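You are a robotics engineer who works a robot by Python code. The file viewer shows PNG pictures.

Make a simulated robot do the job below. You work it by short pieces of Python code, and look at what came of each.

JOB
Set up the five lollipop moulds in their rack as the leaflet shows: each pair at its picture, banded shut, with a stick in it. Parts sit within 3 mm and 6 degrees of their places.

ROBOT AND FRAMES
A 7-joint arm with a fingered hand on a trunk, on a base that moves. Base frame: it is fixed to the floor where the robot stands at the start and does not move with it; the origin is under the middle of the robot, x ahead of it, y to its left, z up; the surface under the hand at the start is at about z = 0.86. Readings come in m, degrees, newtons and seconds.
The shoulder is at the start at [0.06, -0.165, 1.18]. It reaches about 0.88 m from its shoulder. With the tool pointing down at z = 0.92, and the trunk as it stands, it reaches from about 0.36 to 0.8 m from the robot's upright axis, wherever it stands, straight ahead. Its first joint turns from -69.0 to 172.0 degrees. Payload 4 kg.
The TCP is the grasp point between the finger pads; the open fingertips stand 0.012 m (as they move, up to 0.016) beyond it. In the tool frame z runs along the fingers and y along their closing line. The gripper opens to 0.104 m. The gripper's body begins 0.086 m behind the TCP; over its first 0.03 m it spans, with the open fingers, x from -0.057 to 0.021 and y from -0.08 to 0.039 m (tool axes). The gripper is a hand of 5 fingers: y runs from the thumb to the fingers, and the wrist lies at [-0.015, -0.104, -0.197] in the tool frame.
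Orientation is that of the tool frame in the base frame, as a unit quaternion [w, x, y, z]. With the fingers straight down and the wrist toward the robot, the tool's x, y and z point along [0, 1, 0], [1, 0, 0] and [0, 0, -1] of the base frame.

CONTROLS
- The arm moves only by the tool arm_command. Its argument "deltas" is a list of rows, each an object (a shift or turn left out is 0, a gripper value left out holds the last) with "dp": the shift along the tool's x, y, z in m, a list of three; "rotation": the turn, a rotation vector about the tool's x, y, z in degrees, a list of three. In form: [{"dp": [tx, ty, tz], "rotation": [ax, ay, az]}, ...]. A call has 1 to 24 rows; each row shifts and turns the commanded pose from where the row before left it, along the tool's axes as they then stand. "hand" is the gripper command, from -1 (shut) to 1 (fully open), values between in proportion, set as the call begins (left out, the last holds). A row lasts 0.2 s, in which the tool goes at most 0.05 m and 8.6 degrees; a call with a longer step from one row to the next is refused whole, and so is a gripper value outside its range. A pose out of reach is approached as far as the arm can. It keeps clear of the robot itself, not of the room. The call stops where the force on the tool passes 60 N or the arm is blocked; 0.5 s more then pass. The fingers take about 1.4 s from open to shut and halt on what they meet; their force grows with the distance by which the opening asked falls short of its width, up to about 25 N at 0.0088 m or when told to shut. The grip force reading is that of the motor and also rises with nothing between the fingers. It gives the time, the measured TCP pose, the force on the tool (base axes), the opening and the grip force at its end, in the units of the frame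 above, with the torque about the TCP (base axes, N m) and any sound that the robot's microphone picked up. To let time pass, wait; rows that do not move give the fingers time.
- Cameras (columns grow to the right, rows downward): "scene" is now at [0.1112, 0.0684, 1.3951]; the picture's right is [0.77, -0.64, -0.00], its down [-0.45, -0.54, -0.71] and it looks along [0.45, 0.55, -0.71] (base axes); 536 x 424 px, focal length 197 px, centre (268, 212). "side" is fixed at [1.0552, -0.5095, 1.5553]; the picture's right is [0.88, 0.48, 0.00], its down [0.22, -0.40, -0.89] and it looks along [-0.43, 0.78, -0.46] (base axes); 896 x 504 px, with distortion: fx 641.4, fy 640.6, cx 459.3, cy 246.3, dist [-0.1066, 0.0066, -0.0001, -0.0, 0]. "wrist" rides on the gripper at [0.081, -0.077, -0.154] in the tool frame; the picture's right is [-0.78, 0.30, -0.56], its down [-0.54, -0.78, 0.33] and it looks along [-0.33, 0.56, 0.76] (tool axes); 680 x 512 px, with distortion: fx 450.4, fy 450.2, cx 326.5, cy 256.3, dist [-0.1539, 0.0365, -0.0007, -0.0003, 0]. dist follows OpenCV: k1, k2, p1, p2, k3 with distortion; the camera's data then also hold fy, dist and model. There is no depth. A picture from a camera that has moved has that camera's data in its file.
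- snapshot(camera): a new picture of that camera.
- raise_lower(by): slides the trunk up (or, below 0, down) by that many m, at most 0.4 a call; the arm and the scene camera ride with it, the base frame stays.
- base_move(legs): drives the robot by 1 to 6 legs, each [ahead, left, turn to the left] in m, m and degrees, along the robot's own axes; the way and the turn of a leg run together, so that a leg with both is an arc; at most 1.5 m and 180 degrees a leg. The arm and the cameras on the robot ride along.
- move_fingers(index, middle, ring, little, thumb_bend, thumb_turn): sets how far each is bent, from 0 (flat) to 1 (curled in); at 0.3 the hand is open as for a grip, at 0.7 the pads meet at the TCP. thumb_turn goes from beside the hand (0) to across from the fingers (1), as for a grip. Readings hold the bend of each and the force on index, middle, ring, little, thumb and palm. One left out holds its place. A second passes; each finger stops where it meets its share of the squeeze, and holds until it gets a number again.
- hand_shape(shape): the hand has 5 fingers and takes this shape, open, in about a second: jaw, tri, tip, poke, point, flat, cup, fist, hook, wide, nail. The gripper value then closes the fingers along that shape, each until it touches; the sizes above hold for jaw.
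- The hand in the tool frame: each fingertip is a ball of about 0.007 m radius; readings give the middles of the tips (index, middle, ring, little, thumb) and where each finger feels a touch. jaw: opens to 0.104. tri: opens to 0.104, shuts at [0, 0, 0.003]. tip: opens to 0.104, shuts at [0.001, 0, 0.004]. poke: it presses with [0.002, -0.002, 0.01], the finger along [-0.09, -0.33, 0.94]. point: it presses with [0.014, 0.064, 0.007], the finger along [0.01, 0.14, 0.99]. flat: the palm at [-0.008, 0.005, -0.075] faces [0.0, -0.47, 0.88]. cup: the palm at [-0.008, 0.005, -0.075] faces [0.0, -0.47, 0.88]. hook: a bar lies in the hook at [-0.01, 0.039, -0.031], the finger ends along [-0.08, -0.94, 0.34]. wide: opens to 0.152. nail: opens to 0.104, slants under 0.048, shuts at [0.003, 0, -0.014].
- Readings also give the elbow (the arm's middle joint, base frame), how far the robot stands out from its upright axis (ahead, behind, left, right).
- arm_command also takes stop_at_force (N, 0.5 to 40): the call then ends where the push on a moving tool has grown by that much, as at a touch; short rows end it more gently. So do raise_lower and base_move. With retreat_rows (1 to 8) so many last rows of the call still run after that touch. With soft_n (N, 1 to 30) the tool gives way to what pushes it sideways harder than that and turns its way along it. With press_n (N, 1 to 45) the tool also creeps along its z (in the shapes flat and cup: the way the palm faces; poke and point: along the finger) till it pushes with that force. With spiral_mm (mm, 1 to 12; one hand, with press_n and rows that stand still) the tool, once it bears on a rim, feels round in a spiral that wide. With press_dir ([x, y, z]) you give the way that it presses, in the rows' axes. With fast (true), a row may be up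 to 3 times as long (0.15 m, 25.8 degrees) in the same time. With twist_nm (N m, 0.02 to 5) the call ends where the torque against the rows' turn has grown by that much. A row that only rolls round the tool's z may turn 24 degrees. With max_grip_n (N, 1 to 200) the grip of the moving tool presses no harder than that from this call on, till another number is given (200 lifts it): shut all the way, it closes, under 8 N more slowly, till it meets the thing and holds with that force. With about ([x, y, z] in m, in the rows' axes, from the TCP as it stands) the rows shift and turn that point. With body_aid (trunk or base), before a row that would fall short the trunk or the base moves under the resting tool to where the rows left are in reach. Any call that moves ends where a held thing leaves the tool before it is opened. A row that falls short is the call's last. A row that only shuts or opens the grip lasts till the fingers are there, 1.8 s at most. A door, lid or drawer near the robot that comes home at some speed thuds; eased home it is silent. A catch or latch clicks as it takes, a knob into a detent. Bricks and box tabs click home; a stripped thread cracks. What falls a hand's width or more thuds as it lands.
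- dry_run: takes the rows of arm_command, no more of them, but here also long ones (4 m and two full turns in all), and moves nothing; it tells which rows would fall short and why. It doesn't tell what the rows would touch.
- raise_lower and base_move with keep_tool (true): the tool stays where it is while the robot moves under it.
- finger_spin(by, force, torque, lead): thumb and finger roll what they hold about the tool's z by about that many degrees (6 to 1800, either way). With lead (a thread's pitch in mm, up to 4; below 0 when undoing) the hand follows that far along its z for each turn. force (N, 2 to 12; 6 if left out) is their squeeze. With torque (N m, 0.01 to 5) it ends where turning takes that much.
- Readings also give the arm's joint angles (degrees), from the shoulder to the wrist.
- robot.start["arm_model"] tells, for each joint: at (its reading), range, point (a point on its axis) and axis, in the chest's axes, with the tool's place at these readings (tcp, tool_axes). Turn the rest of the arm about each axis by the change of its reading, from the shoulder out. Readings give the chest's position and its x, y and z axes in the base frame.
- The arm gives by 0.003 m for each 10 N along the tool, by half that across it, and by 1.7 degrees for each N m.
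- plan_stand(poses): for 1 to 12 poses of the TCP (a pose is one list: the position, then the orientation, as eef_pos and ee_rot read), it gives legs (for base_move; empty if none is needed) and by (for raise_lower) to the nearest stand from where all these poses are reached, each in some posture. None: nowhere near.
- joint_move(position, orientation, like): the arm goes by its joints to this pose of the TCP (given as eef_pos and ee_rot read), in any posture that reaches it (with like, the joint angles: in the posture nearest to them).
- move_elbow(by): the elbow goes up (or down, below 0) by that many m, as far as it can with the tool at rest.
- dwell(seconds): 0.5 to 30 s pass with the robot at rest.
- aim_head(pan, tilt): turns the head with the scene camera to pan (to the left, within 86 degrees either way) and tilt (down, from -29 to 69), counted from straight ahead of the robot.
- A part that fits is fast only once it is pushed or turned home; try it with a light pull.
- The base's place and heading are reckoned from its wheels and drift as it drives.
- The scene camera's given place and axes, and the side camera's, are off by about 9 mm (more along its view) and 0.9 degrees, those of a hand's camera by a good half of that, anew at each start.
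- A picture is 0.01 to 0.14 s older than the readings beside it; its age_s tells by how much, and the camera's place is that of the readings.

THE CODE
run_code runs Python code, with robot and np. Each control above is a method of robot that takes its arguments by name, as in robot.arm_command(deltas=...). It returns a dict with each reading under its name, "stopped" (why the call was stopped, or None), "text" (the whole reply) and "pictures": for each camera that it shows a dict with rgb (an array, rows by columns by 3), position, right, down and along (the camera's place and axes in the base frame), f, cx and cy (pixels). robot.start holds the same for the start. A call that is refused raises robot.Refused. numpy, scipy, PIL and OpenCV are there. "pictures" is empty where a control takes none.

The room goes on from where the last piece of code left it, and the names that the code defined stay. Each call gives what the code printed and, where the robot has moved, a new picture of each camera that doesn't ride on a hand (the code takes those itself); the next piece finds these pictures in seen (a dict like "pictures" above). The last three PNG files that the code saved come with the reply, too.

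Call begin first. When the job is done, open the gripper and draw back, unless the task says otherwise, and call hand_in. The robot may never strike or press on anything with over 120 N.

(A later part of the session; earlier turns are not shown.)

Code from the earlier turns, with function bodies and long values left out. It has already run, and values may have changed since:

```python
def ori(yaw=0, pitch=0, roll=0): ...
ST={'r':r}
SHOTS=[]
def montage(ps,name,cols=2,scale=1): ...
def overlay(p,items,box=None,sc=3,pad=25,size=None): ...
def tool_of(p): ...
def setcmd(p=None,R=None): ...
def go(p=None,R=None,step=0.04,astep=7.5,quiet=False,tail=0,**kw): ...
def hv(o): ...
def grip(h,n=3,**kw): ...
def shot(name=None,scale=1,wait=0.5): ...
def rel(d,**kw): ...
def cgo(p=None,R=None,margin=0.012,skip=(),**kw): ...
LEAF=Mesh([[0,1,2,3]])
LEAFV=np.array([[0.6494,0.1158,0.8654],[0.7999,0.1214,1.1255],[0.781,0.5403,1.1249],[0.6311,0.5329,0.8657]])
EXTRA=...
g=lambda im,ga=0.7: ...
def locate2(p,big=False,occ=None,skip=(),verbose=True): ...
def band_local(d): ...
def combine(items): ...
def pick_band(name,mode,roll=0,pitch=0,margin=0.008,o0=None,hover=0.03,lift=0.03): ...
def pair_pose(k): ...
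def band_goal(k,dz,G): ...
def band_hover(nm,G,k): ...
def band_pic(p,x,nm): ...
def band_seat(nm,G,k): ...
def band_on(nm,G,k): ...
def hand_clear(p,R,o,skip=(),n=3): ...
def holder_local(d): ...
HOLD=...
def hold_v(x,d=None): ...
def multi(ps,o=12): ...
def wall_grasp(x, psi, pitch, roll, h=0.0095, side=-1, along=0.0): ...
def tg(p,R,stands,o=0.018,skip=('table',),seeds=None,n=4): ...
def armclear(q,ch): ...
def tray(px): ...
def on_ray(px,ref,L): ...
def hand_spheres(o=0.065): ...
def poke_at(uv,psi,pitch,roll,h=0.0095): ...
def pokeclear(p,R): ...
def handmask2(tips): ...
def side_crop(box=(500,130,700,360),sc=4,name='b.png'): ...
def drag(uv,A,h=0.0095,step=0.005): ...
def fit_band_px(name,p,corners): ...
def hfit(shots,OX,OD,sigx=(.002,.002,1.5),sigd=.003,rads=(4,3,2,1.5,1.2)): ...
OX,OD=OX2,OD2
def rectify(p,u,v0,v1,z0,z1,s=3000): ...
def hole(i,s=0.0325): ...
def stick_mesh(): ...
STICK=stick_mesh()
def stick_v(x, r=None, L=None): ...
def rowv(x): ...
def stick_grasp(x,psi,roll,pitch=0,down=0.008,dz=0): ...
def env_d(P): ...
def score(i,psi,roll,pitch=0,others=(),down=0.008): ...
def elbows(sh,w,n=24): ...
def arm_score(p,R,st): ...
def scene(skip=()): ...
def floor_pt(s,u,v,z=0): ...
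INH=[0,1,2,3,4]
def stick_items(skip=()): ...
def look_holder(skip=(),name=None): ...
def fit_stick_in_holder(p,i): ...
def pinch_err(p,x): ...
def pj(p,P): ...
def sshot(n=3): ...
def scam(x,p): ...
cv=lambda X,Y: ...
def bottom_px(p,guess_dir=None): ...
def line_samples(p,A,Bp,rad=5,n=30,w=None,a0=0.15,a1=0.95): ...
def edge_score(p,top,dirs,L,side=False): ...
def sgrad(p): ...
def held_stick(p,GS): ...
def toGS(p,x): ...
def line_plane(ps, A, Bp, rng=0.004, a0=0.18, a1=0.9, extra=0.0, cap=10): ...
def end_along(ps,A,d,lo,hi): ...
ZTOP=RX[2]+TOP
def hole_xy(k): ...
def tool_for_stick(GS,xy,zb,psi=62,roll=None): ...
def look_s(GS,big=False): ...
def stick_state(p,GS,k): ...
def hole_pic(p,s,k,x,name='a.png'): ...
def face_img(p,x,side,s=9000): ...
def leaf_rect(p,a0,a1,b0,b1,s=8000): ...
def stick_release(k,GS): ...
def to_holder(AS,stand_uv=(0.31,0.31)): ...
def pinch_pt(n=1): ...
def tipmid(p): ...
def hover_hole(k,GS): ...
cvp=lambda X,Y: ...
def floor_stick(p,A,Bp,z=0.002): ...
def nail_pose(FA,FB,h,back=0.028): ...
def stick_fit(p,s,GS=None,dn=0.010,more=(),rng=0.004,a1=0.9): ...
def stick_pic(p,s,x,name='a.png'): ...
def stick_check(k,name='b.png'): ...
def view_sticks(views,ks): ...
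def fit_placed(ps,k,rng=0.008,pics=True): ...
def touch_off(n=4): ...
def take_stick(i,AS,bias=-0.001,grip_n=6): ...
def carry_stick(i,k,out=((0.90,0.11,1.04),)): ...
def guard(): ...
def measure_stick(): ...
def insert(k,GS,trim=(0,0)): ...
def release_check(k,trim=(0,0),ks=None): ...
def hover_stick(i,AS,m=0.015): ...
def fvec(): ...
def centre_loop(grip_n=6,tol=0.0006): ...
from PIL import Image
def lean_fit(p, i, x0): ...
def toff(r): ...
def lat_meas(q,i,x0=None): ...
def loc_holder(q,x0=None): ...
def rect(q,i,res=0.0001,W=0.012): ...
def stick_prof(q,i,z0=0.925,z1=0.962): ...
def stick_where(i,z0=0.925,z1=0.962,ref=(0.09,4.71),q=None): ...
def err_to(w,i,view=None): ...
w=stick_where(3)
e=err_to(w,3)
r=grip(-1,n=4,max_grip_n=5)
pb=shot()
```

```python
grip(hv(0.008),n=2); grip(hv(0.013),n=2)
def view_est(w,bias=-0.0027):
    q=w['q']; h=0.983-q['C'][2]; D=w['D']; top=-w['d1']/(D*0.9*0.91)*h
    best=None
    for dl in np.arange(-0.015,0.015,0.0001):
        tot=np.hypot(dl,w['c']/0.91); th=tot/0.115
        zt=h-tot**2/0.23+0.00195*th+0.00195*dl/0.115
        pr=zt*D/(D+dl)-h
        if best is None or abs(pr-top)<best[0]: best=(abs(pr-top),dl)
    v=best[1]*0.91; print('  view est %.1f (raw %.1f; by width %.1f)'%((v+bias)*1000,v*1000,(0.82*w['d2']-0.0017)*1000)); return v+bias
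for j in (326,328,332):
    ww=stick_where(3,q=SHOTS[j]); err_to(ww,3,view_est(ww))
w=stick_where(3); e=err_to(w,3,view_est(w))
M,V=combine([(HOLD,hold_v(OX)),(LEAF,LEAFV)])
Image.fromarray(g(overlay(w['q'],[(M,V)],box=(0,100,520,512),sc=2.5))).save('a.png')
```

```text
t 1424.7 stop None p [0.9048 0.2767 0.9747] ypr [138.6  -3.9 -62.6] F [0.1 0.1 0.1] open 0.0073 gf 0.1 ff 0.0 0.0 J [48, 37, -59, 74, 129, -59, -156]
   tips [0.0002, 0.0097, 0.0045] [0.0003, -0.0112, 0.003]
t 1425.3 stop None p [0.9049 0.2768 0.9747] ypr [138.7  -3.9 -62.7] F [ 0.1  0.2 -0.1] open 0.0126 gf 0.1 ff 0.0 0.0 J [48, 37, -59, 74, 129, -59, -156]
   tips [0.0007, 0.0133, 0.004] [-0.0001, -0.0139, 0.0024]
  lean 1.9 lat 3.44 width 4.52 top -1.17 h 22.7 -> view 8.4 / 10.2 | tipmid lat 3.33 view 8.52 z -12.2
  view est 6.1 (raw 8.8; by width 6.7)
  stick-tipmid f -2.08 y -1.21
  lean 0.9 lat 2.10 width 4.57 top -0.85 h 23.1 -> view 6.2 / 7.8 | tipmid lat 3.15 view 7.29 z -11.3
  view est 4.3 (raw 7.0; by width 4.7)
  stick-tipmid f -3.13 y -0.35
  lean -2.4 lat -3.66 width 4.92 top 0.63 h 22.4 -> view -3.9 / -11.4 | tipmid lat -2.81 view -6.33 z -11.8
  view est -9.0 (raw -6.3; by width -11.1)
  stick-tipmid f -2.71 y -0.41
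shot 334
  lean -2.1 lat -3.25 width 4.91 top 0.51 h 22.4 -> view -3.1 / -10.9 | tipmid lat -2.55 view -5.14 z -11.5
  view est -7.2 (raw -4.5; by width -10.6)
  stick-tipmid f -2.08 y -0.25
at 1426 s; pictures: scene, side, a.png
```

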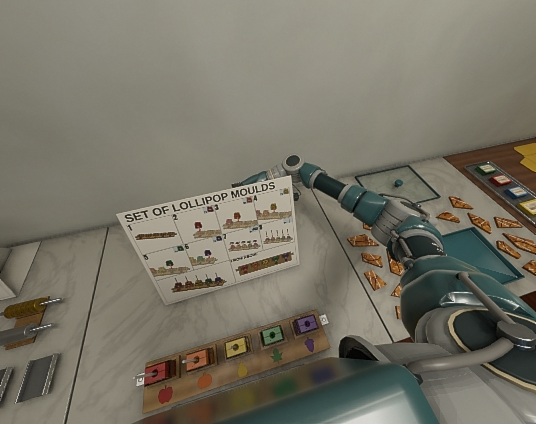

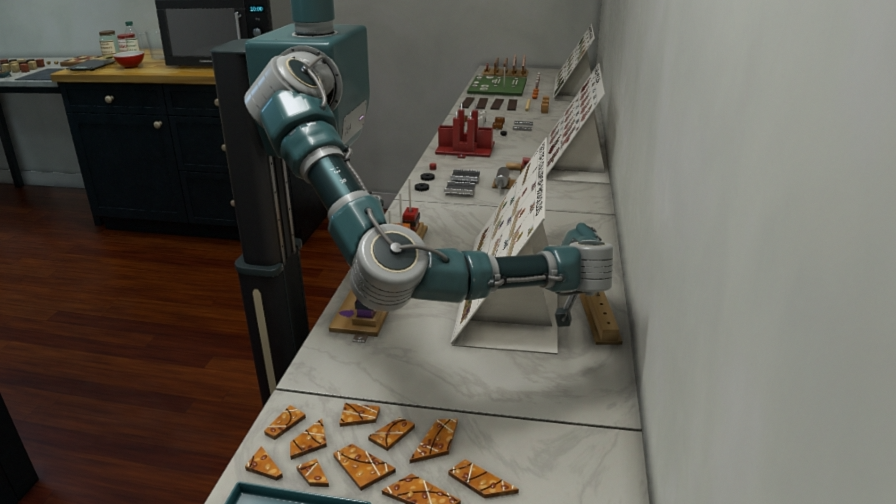

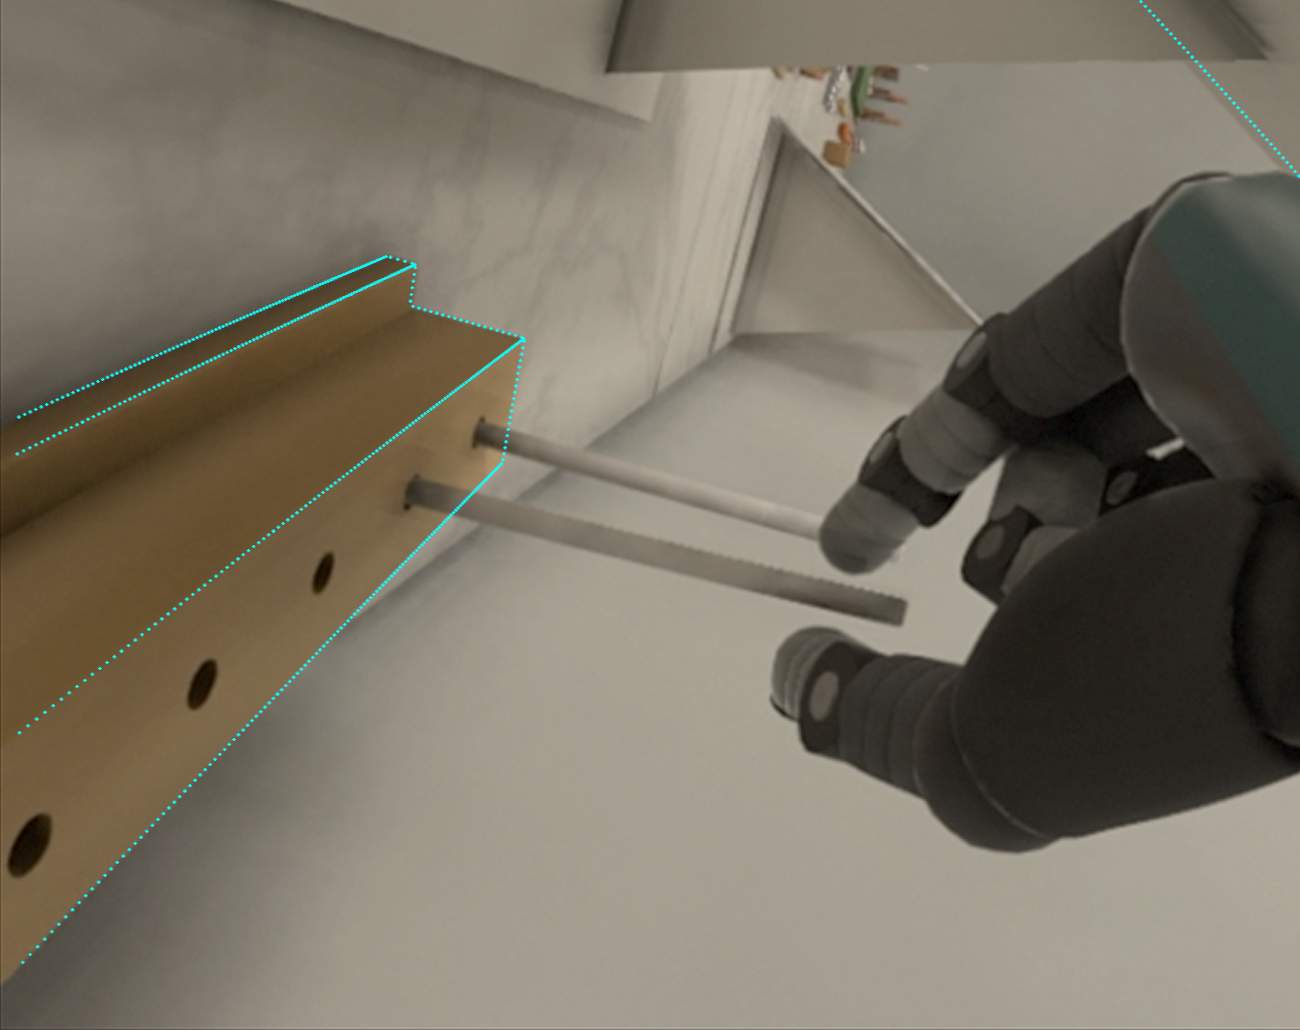

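```python
setcmd(); rel(-fvec()*0.0038,step=0.001,stop_at_force=3,tail=1)
w=stick_where(3); e=err_to(w,3,view_est(w))
r=grip(-1,n=2,max_grip_n=4); print(toff(r),r.get('touch'))
pb=shot(); print(toff(ST['r']),ST['r'].get('touch'),ST['r']['finger forces'],ST['r']['opening'])
montage([g(overlay(q,[],box=(130,230,420,400),sc=3.4)) for q in (w['q'],pb)],'a.png',cols=1)
```

```text
t 1427.0 stop None p [0.9045 0.2753 0.9728] ypr [138.5  -3.9 -62.7] F [ 0.3 -0.6 -0.3] open 0.0127 gf 0.1 ff 0.0 0.1 J [47, 37, -59, 75, 129, -59, -156]
shot 335
  lean -2.0 lat -3.26 width 4.94 top 0.45 h 22.8 -> view -2.6 / -12.7 | tipmid lat -4.04 view -7.64 z -12.0
  view est -6.4 (raw -3.7; by width -12.1)
  stick-tipmid f 1.45 y -0.36
t 1429.0 stop None p [0.9044 0.2755 0.9728] ypr [138.5  -3.9 -62.7] F [-0.1  0.   0.1] open 0.0 gf 4.4 ff 4.2 4.2 J [47, 37, -59, 75, 129, -59, -156]
   tips [0.0004, 0.0072, 0.0045] [-0.0006, -0.0088, 0.0037]
0.0001504002961224827 [[0.001, 0.0011, 0.004], None, None, None, [0.0005, -0.0035, 0.0037]]
shot 336
0.0001161590774785031 [[0.0009, 0.0026, 0.0037], None, None, None, [-0.0008, -0.003, 0.0032]] [4.2, 0.0, 0.1, 0.1, 4.1, 0.0] 0.0002
at 1430 s; pictures: scene, side, a.png
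```

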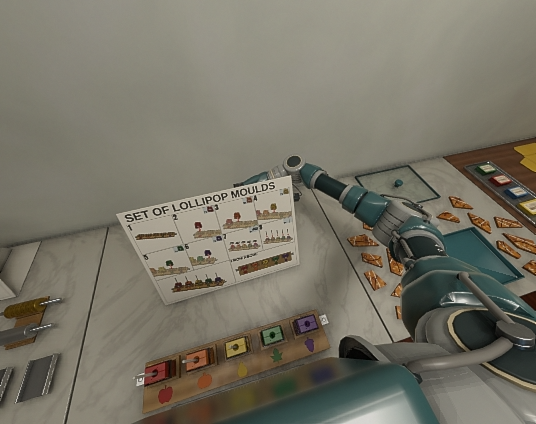

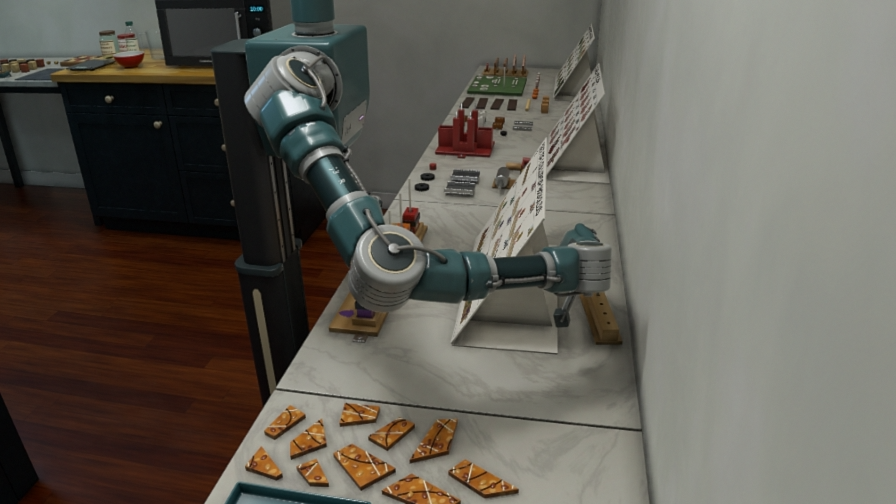

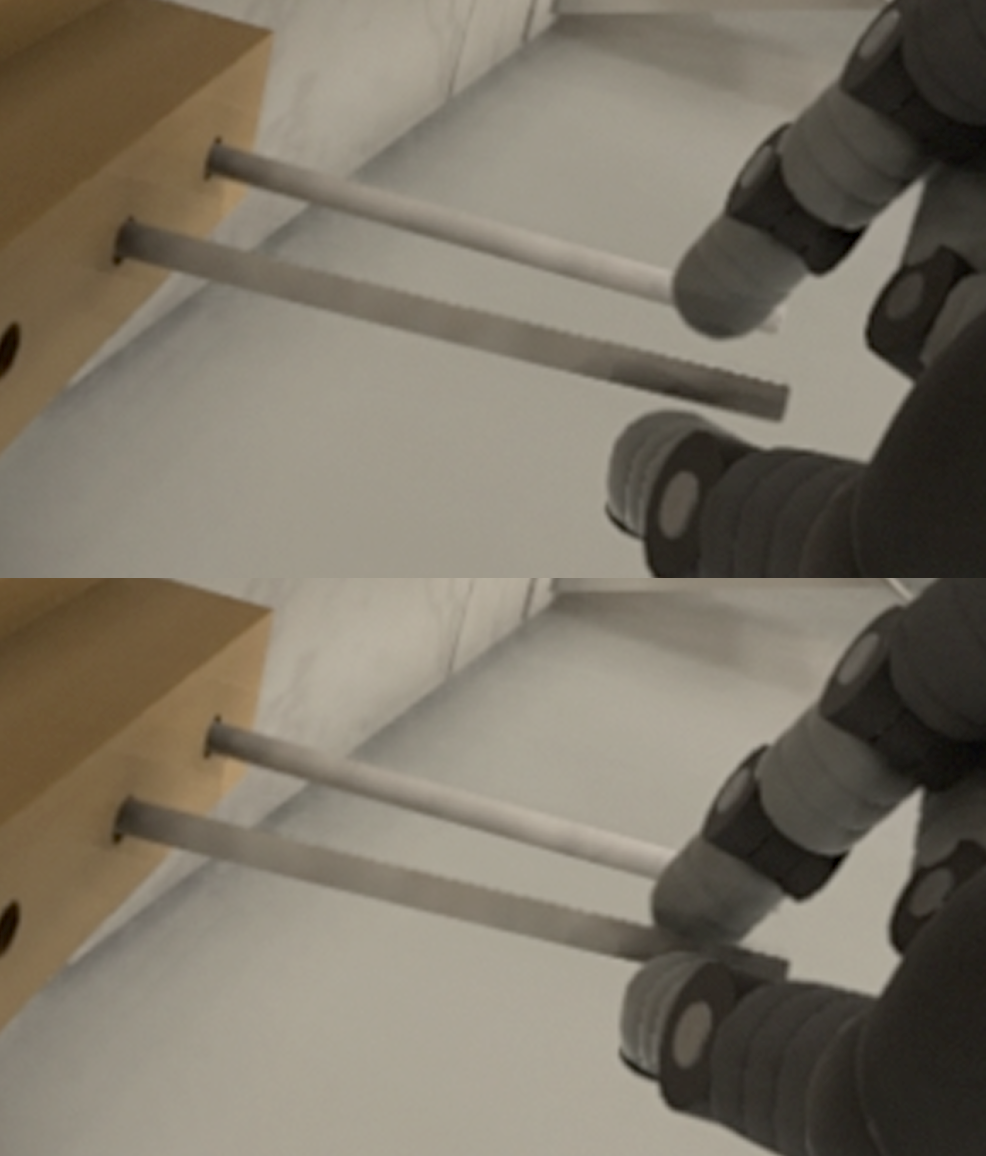

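```python
grip(-1,n=2,max_grip_n=6); print(toff(ST['r']))
r=rel(np.array([0,0,0.015])-fvec()*0.0004,step=0.002,stop_at_force=3,tail=1)
if r['stopped']: raise RuntimeError('touch')
off=touch_off(3)
p1=shot()
if off is None or abs(off)>0.0011: raise RuntimeError('creep')
r=rel([0,0,0.021],step=0.004,stop_at_force=3,tail=1); touch_off(3)
p=look_holder(skip=(3,4))
montage([g(overlay(q,[],box=(40,150,460,450),sc=1.8)) for q in (p1,p)],'a.png',cols=2)
```

```text
t 1430.2 stop None p [0.9045 0.2755 0.9728] ypr [138.5  -3.9 -62.7] F [-0.6  0.   0. ] open 0.0001 gf 6.1 ff 6.1 5.9 J [47, 37, -59, 75, 129, -59, -156]
   tips [0.0009, 0.0059, 0.0035] [-0.0006, -0.0088, 0.0037]
6.882241703371466e-05
t 1432.3 stop None p [0.9033 0.274  0.9874] ypr [138.7  -3.9 -62.6] F [-0.3 -0.1 -0.1] open 0.0001 gf 6.2 ff 6.1 5.9 J [48, 38, -58, 77, 129, -59, -154]
  touch along finger (idx,thumb,abs) [ 0.07 -0.66 -0.09] each [ 0.2 -0.2 -0.3] F 6.0
shot 337
t 1436.1 stop None p [0.9043 0.2728 1.0082] ypr [138.7  -3.9 -62.6] F [-0.3  0.5  0. ] open 0.0001 gf 6.0 ff 6.1 6.0 J [49, 39, -58, 79, 129, -59, -151]
  touch along finger (idx,thumb,abs) [ 0.28 -0.13  0.28] each [0.2 0.4 0.2] F 6.2
shot 338
  holder n 292 inl 0.91 med 0.19 d [ 0.24  0.39 -0.35] [ 0.04 -0.08 -0.2 ] sd [0.18 0.43 0.16] tool [0.9035 0.2737 1.0081]
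at 1438 s; pictures: scene, side, a.png
```

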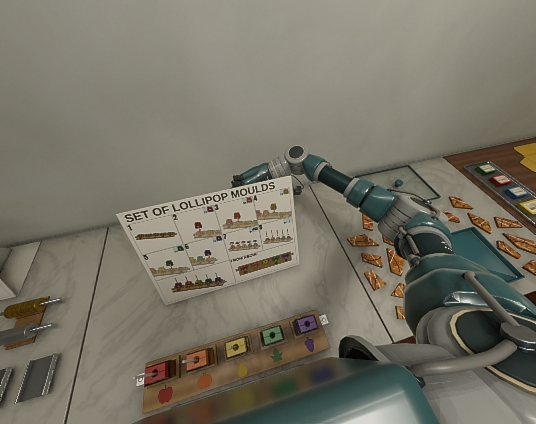

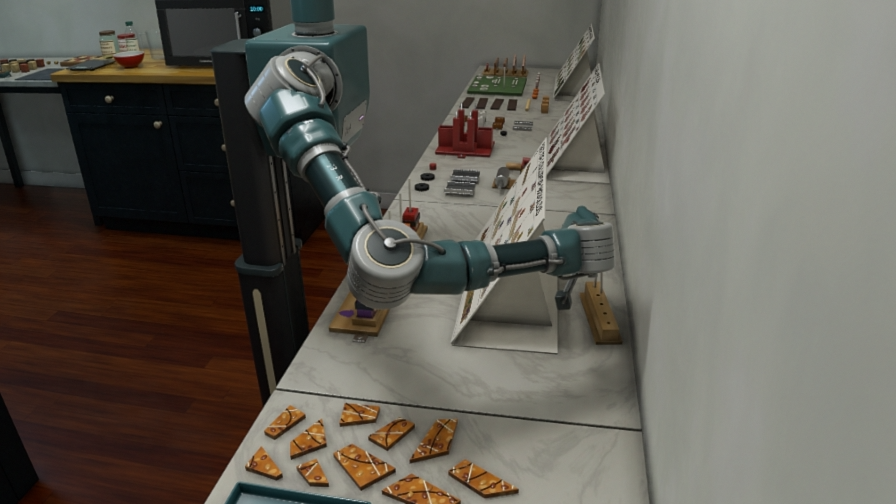

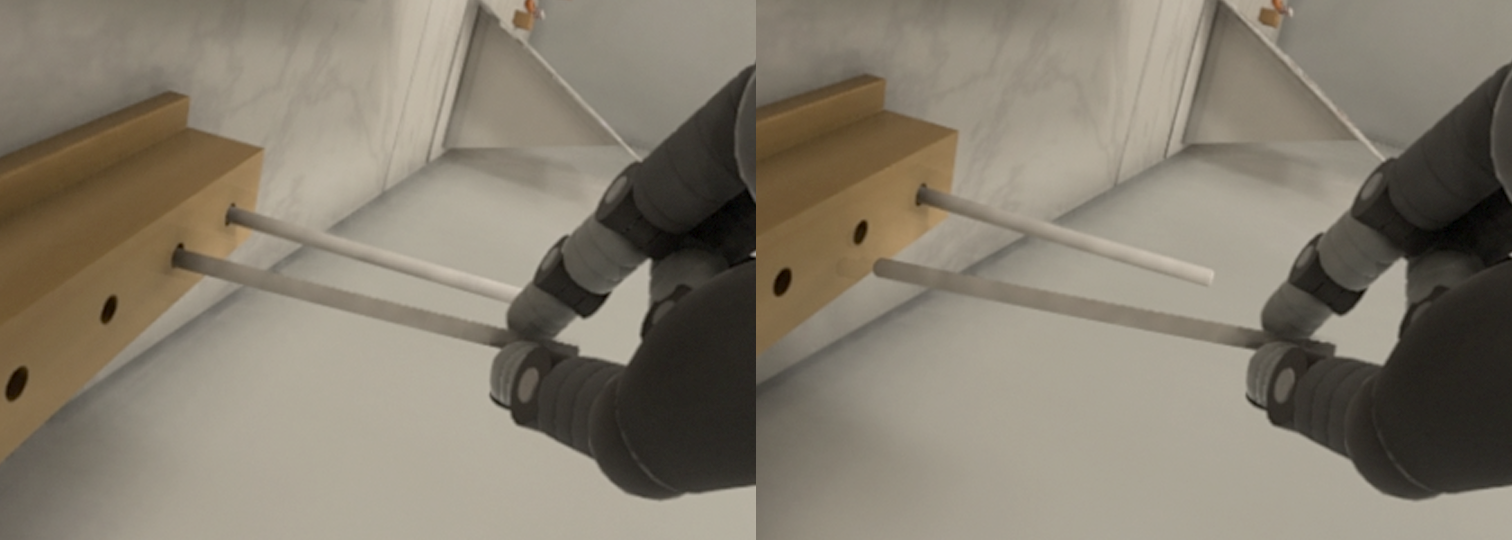

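```python
INH.remove(3); EXTRA.pop('s3')
r=cgo([0.906,0.21,1.02],step=0.008,margin=0.012,stop_at_force=4); guard()
if r['stopped']: raise RuntimeError('touch')
r=cgo([0.905,0.11,1.035],ori(132,0,-56),step=0.01,astep=1.5,margin=0.012,stop_at_force=4); guard()
if r['stopped']: raise RuntimeError('touch')
GS=carry_stick(3,3,out=())
```

```text
clear ((0.027, 'leaf', 'imcp'), np.float64(0.33))
t 1441.2 stop None p [0.9062 0.2096 1.0197] ypr [139.1  -4.  -62.7] F [-0.5  0.1  0.1] open 0.0004 gf 6.1 ff 6.7 6.6 J [49, 44, -55, 76, 132, -67, -155]
   pinch off -0.0 F 6.7
  clear ((0.035, 'leaf', 'iprox'), np.float64(0.25))
t 1445.8 stop None p [0.9064 0.1099 1.035 ] ypr [132.4  -0.  -56.5] F [-0.3 -0.6 -0.6] open 0.0 gf 5.7 ff 5.9 6.1 J [51, 55, -56, 78, 132, -69, -151]
   pinch off -0.1 F 5.9
  clear ((0.046, 'leaf', 'cprox'), np.float64(0.25))
t 1447.3 stop None p [0.8509 0.0186 1.0604] ypr [125.6  -0.1 -50.4] F [ 0.2 -0.1  0.6] open 0.0 gf 5.4 ff 5.6 5.6 J [46, 71, -51, 87, 136, -70, -145]
   pinch off 0.1 F 5.6
  base clear (0.061, 'leaf', 'cpip')
t 1451.3 stop None p [0.4992 0.0576 1.0592] ypr [125.5  -0.3 -50.3] F [0.  0.1 0. ] open 0.0 gf 5.3 ff 6.3 6.3 J [49, 71, -54, 87, 137, -69, -146]
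  robot [-0.0322  0.3284 -0.0859]
   pinch off 0.1 F 6.3
shot 339
  loc n 688 inl 0.77 med 0.33 d [ 3.36 -1.07 -0.03] [ 0.01 -0.01 -0.09] tool [0.5024 0.0569 1.0594] [125.35  -0.33 -50.33]
  clear ((0.136, 'pur1', 'itip'), np.float64(0.25))
t 1453.9 stop None p [0.4999 0.1114 1.0906] ypr [ 85.2   0.2 -50. ] F [0.5 0.2 0. ] open 0.0 gf 5.9 ff 6.0 6.1 J [51, 80, -62, 122, 78, -26, -62]
   pinch off 0.1 F 6.0
  clear ((0.159, 'pur2', 'itip'), np.float64(0.33))
t 1455.8 stop None p [0.4581 0.1698 1.1206] ypr [ 59.9  -0.  -50.2] F [0.7 0.4 0.1] open 0.0 gf 6.0 ff 6.0 6.2 J [50, 65, -57, 142, 26, -67, -1]
   pinch off 0.6 F 6.0
shot 340
  loc n 650 inl 0.82 med 0.24 d [ 1.14 -1.76 -0.97] [0.04 0.04 0.2 ] tool [0.4598 0.1683 1.1199] [ 60.16  -0.03 -50.13]
  scores 25.6 82.5 offs [-0.0002  0.0001] [ 0.0015 -0.0008] tilt u,v [-7.74 -2.93] pinch off wrist 0.2 side -1.3 below pinch 104.5 (e 149)
[ 0.0006 -0.0005  0.0045] (array([-0.008 ,  0.0005, -0.0013]), array([ 0.818 , -0.112 ,  0.5642]))
at 1457 s; pictures: scene, side, b.png
```

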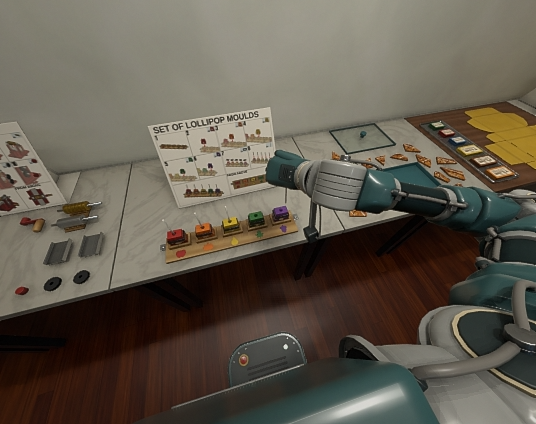

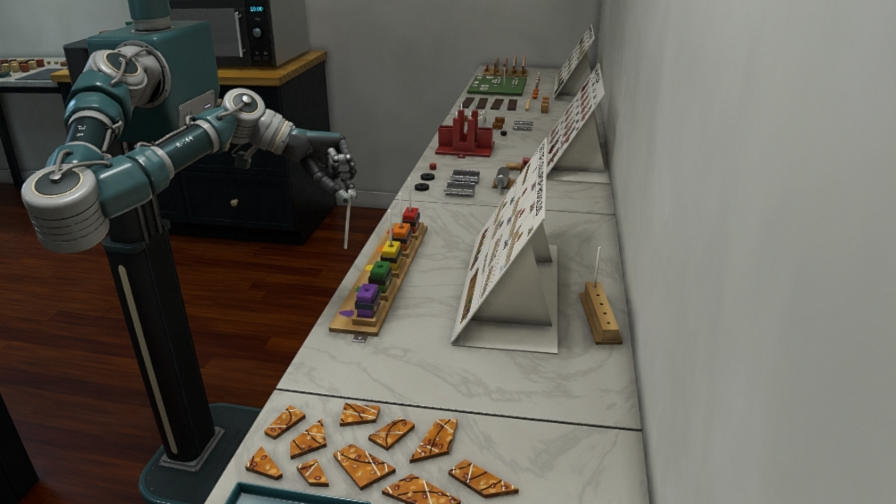

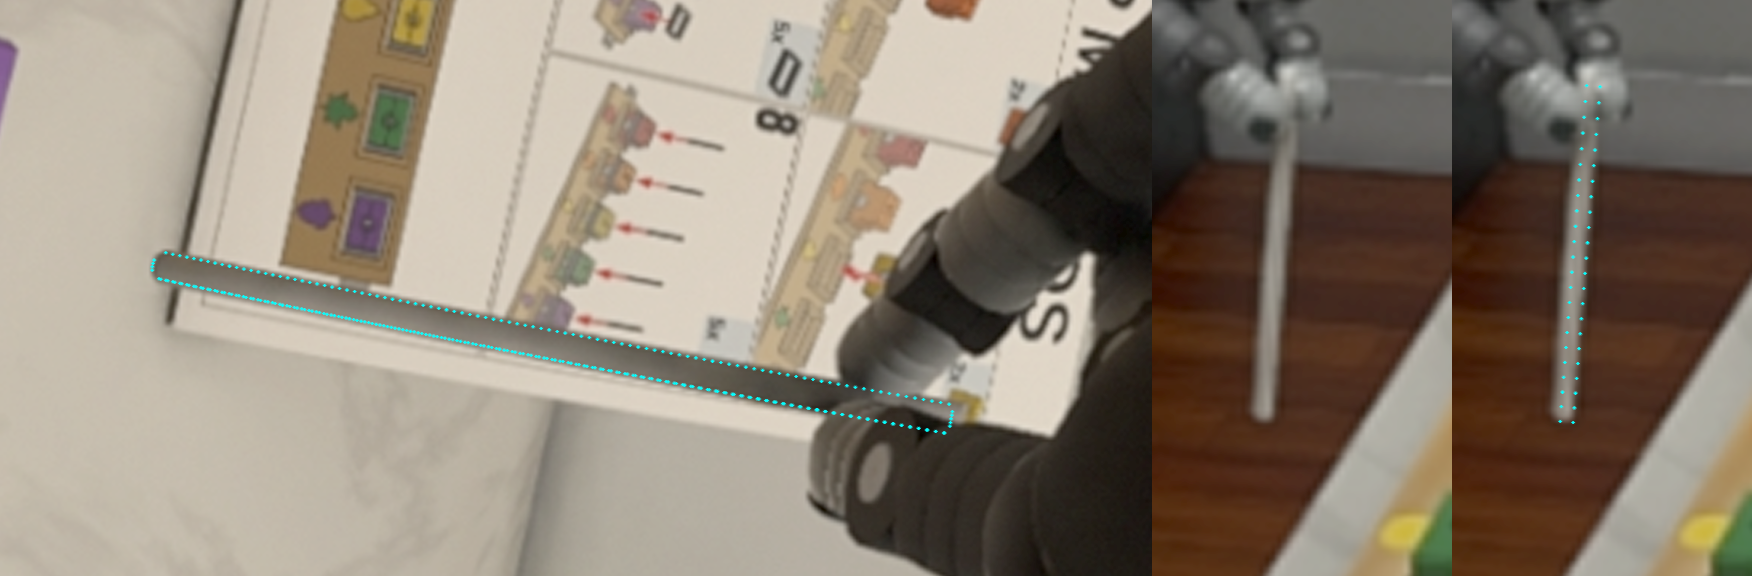

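```python
guard(); hover_hole(3,GS); guard()
```

```text
pinch off 0.0 F 6.2
  clear ((0.166, 'p2', 'idip'), np.float64(1.0))
t 1457.6 stop None p [0.4701 0.201  1.1402] ypr [ 61.8   0.1 -50. ] F [-0.8 -0.1  0.3] open 0.0 gf 6.3 ff 6.1 6.1 J [55, 58, -57, 140, 30, -73, -3]
  base clear (0.141, 'p2', 'itip')
t 1460.2 stop None p [0.4295 0.247  1.1413] ypr [ 61.8   0.1 -50. ] F [-0.2 -0.1 -0. ] open 0.0 gf 6.4 ff 6.1 6.1 J [55, 58, -57, 140, 30, -73, -3]
  robot [-0.0698  0.375  -0.2757]
  clear ((0.079, 'p2', 'idip'), np.float64(1.0))
t 1461.7 stop None p [0.4781 0.2556 1.0713] ypr [ 61.9  -6.5 -55.2] F [0.  0.  0.1] open 0.0 gf 6.1 ff 5.9 5.9 J [43, 54, -60, 129, 6, -57, 2]
shot 341
  loc n 747 inl 0.82 med 0.27 d [ 0.35 -1.28 -0.37] [0.02 0.04 0.03] tool [0.4787 0.254  1.072 ] [ 61.91  -6.41 -55.16]
  tip-hole [-0.02 -2.82 34.09] tilt [-0.22  0.1 ]
t 1463.8 stop None p [0.4788 0.2595 1.0431] ypr [ 61.9  -6.5 -55.6] F [ 1.1 -0.4 -0.6] open 0.0 gf 6.0 ff 6.0 5.9 J [39, 52, -61, 127, 0, -55, 3]
shot 342
  loc n 1025 inl 0.83 med 0.31 d [ 0.15 -0.77 -0.12] [ 0.05 -0.02  0.03] tool [0.4782 0.2584 1.0429] [ 61.97  -6.57 -55.64]
  tip-hole [0.5  1.36 5.05] tilt [0.27 0.02]
t 1465.0 stop None p [0.4771 0.2573 1.0432] ypr [ 62.   -6.5 -55.7] F [-0.1  0.6 -0.3] open 0.0 gf 5.9 ff 5.9 5.9 J [39, 53, -61, 127, 0, -55, 3]
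shot 343
  loc n 1034 inl 0.83 med 0.30 d [ 0.49 -1.11 -0.65] [0.06 0.02 0.01] tool [0.4783 0.2575 1.0424] [ 61.95  -6.56 -55.66]
  tip-hole [0.57 0.45 4.56] tilt [ 0.28 -0.  ]
   pinch off -0.0 F 5.9
at 1466 s; pictures: scene, side, a.png
```

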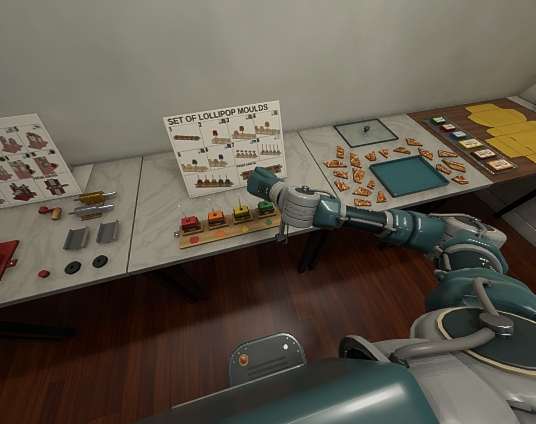

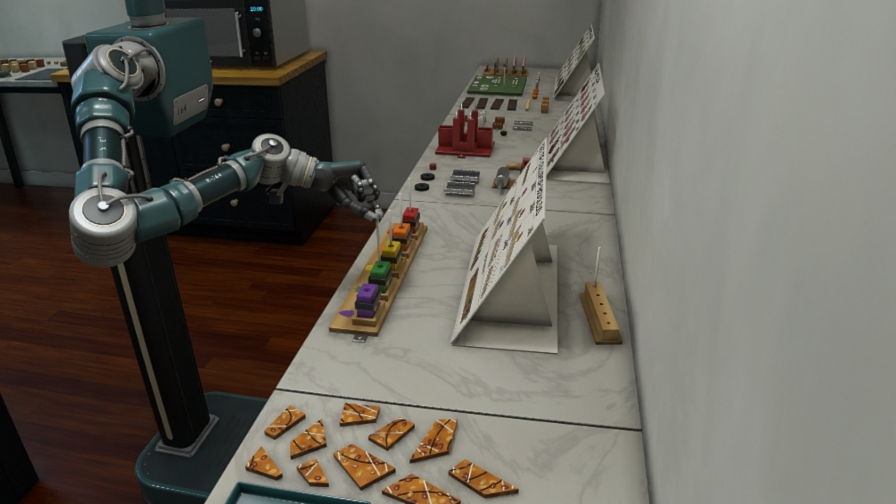

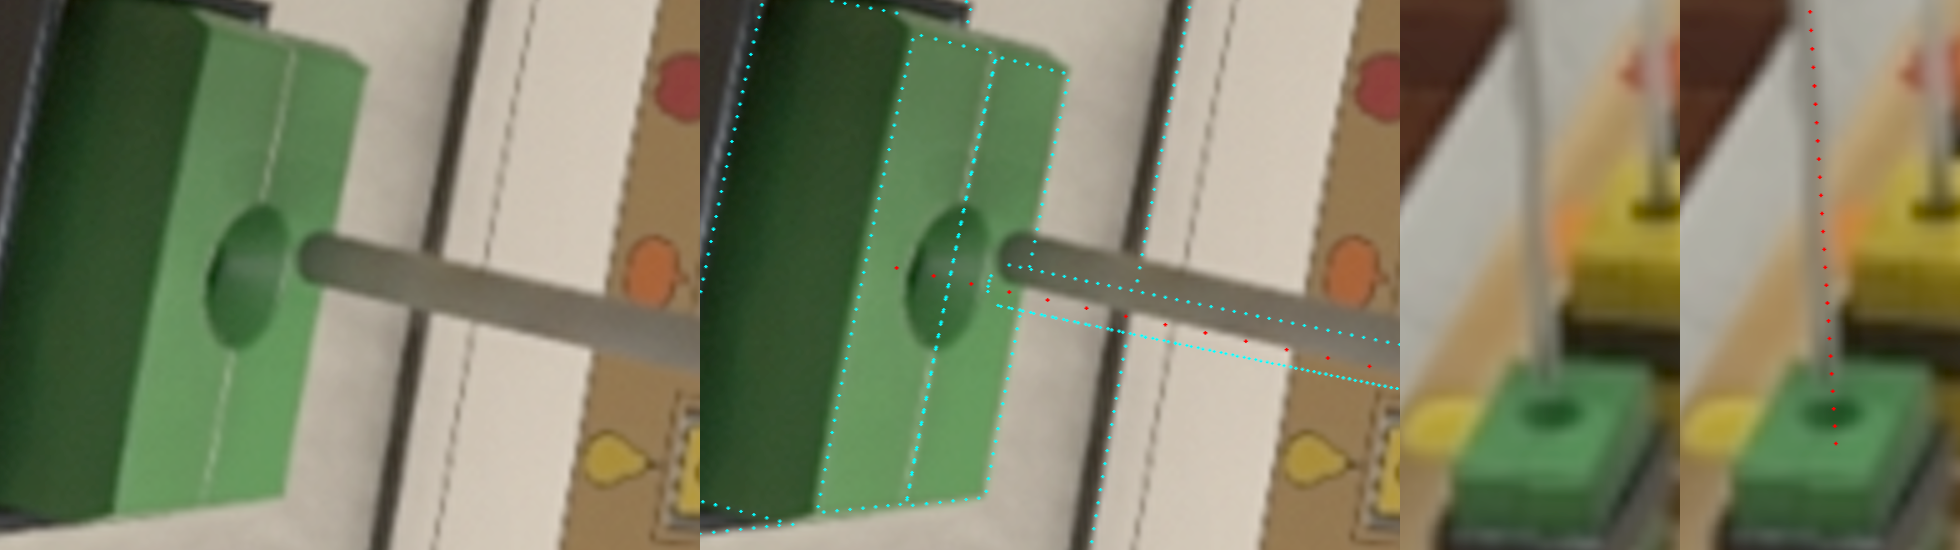

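```python
def refit(GS,k):
    p=shot(); p['pinch']=pinch_pt(); locate2(p,occ=stick_v(held_stick(p,GS),r=0.006)[STICK.tri]); setcmd(*tool_of(p)); s=sshot()
    G2,x=stick_fit(p,s,GS,dn=0.0115,rng=0.005); print(G2); stick_state(p,G2,k); stick_pic(p,s,x,'b.png'); return G2,p,s
GS2,p,s=refit(GS,3)
hole_pic(p,s,3,held_stick(p,GS2))
```

```text
shot 344
  loc n 1028 inl 0.82 med 0.31 d [ 0.51 -1.1  -0.75] [0.06 0.01 0.01] tool [0.4783 0.2575 1.0424] [ 61.95  -6.56 -55.66]
  scores 22.7 50.2 offs [0.0003 0.0027] [0.0019 0.0025] tilt u,v [0.04 1.21] pinch off wrist 0.2 side -0.5 below pinch 103.8 (e 59)
(array([-0.0083,  0.0003, -0.0033]), array([ 0.8271, -0.0953,  0.5539]))
  tip-hole [-1.34  3.26  5.91] tilt [0.04 1.21]
at 1466 s; pictures: scene, side, b.png, a.png
```

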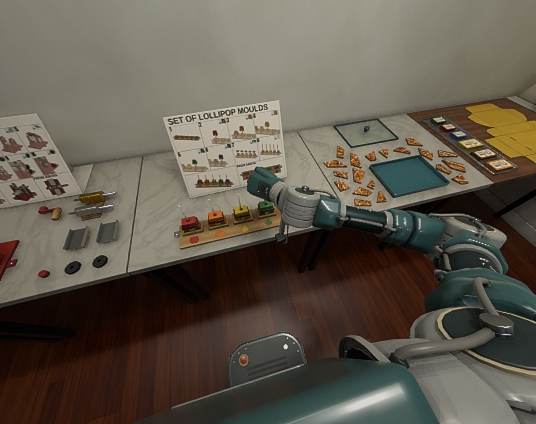

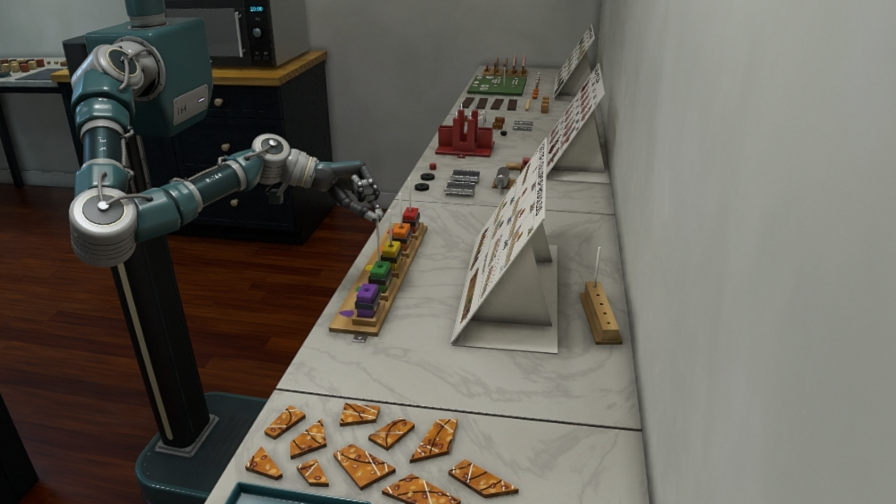

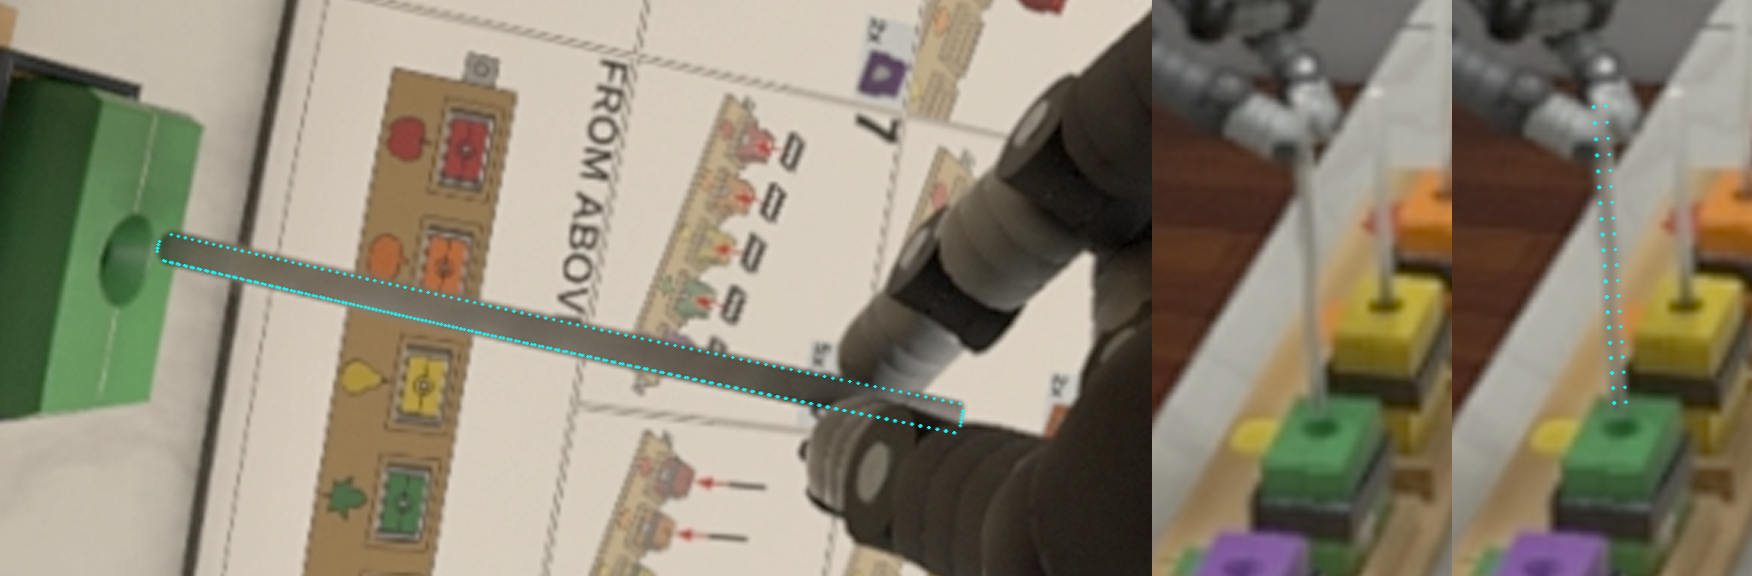

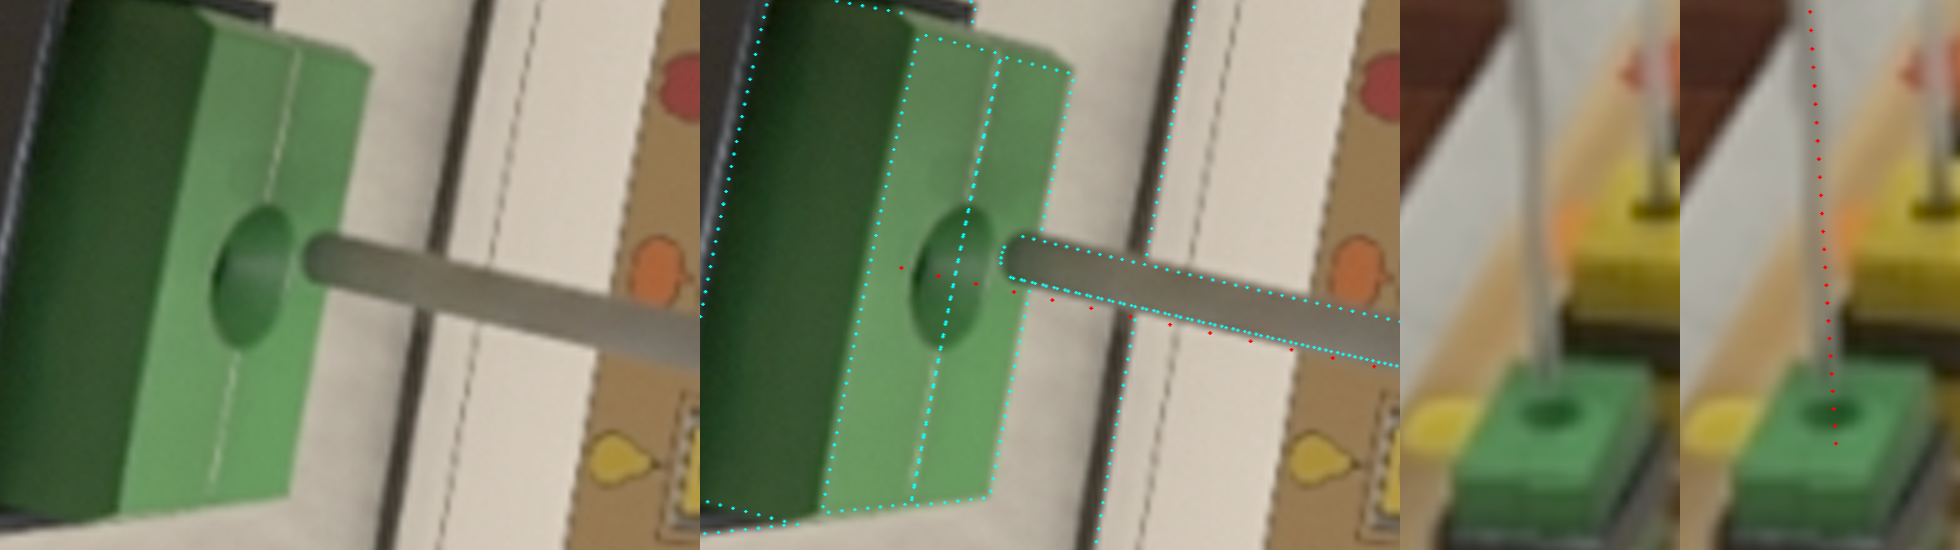

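```python
GS=GS2
go(*tool_for_stick(GS,hole_xy(3),ZTOP+0.004),step=0.001,astep=0.5,stop_at_force=3,tail=1)
GS2,p,s=refit(GS,3)
hole_pic(p,s,3,held_stick(p,GS2)); guard()
```

```text
t 1467.0 stop None p [0.4785 0.2564 1.0405] ypr [ 62.3  -5.4 -55.7] F [0.6 0.3 1.2] open 0.0 gf 6.3 ff 5.9 6.0 J [39, 53, -62, 126, 1, -55, 2]
shot 345
  loc n 1049 inl 0.84 med 0.32 d [ 0.66 -0.79 -0.8 ] [ 0.05 -0.02  0.05] tool [0.4799 0.2562 1.0398] [ 62.33  -5.49 -55.68]
  scores 22.9 45.3 offs [-0.0001  0.0001] [0.0008 0.0003] tilt u,v [-0.17  0.34] pinch off wrist -0.0 side -1.5 below pinch 104.3 (e 34)
(array([-0.008 ,  0.0004, -0.0023]), array([ 0.8254, -0.0918,  0.557 ]))
  tip-hole [0.57 0.2  2.51] tilt [-0.17  0.34]
   pinch off -0.1 F 5.9
at 1468 s; pictures: scene, side, b.png, a.png
```

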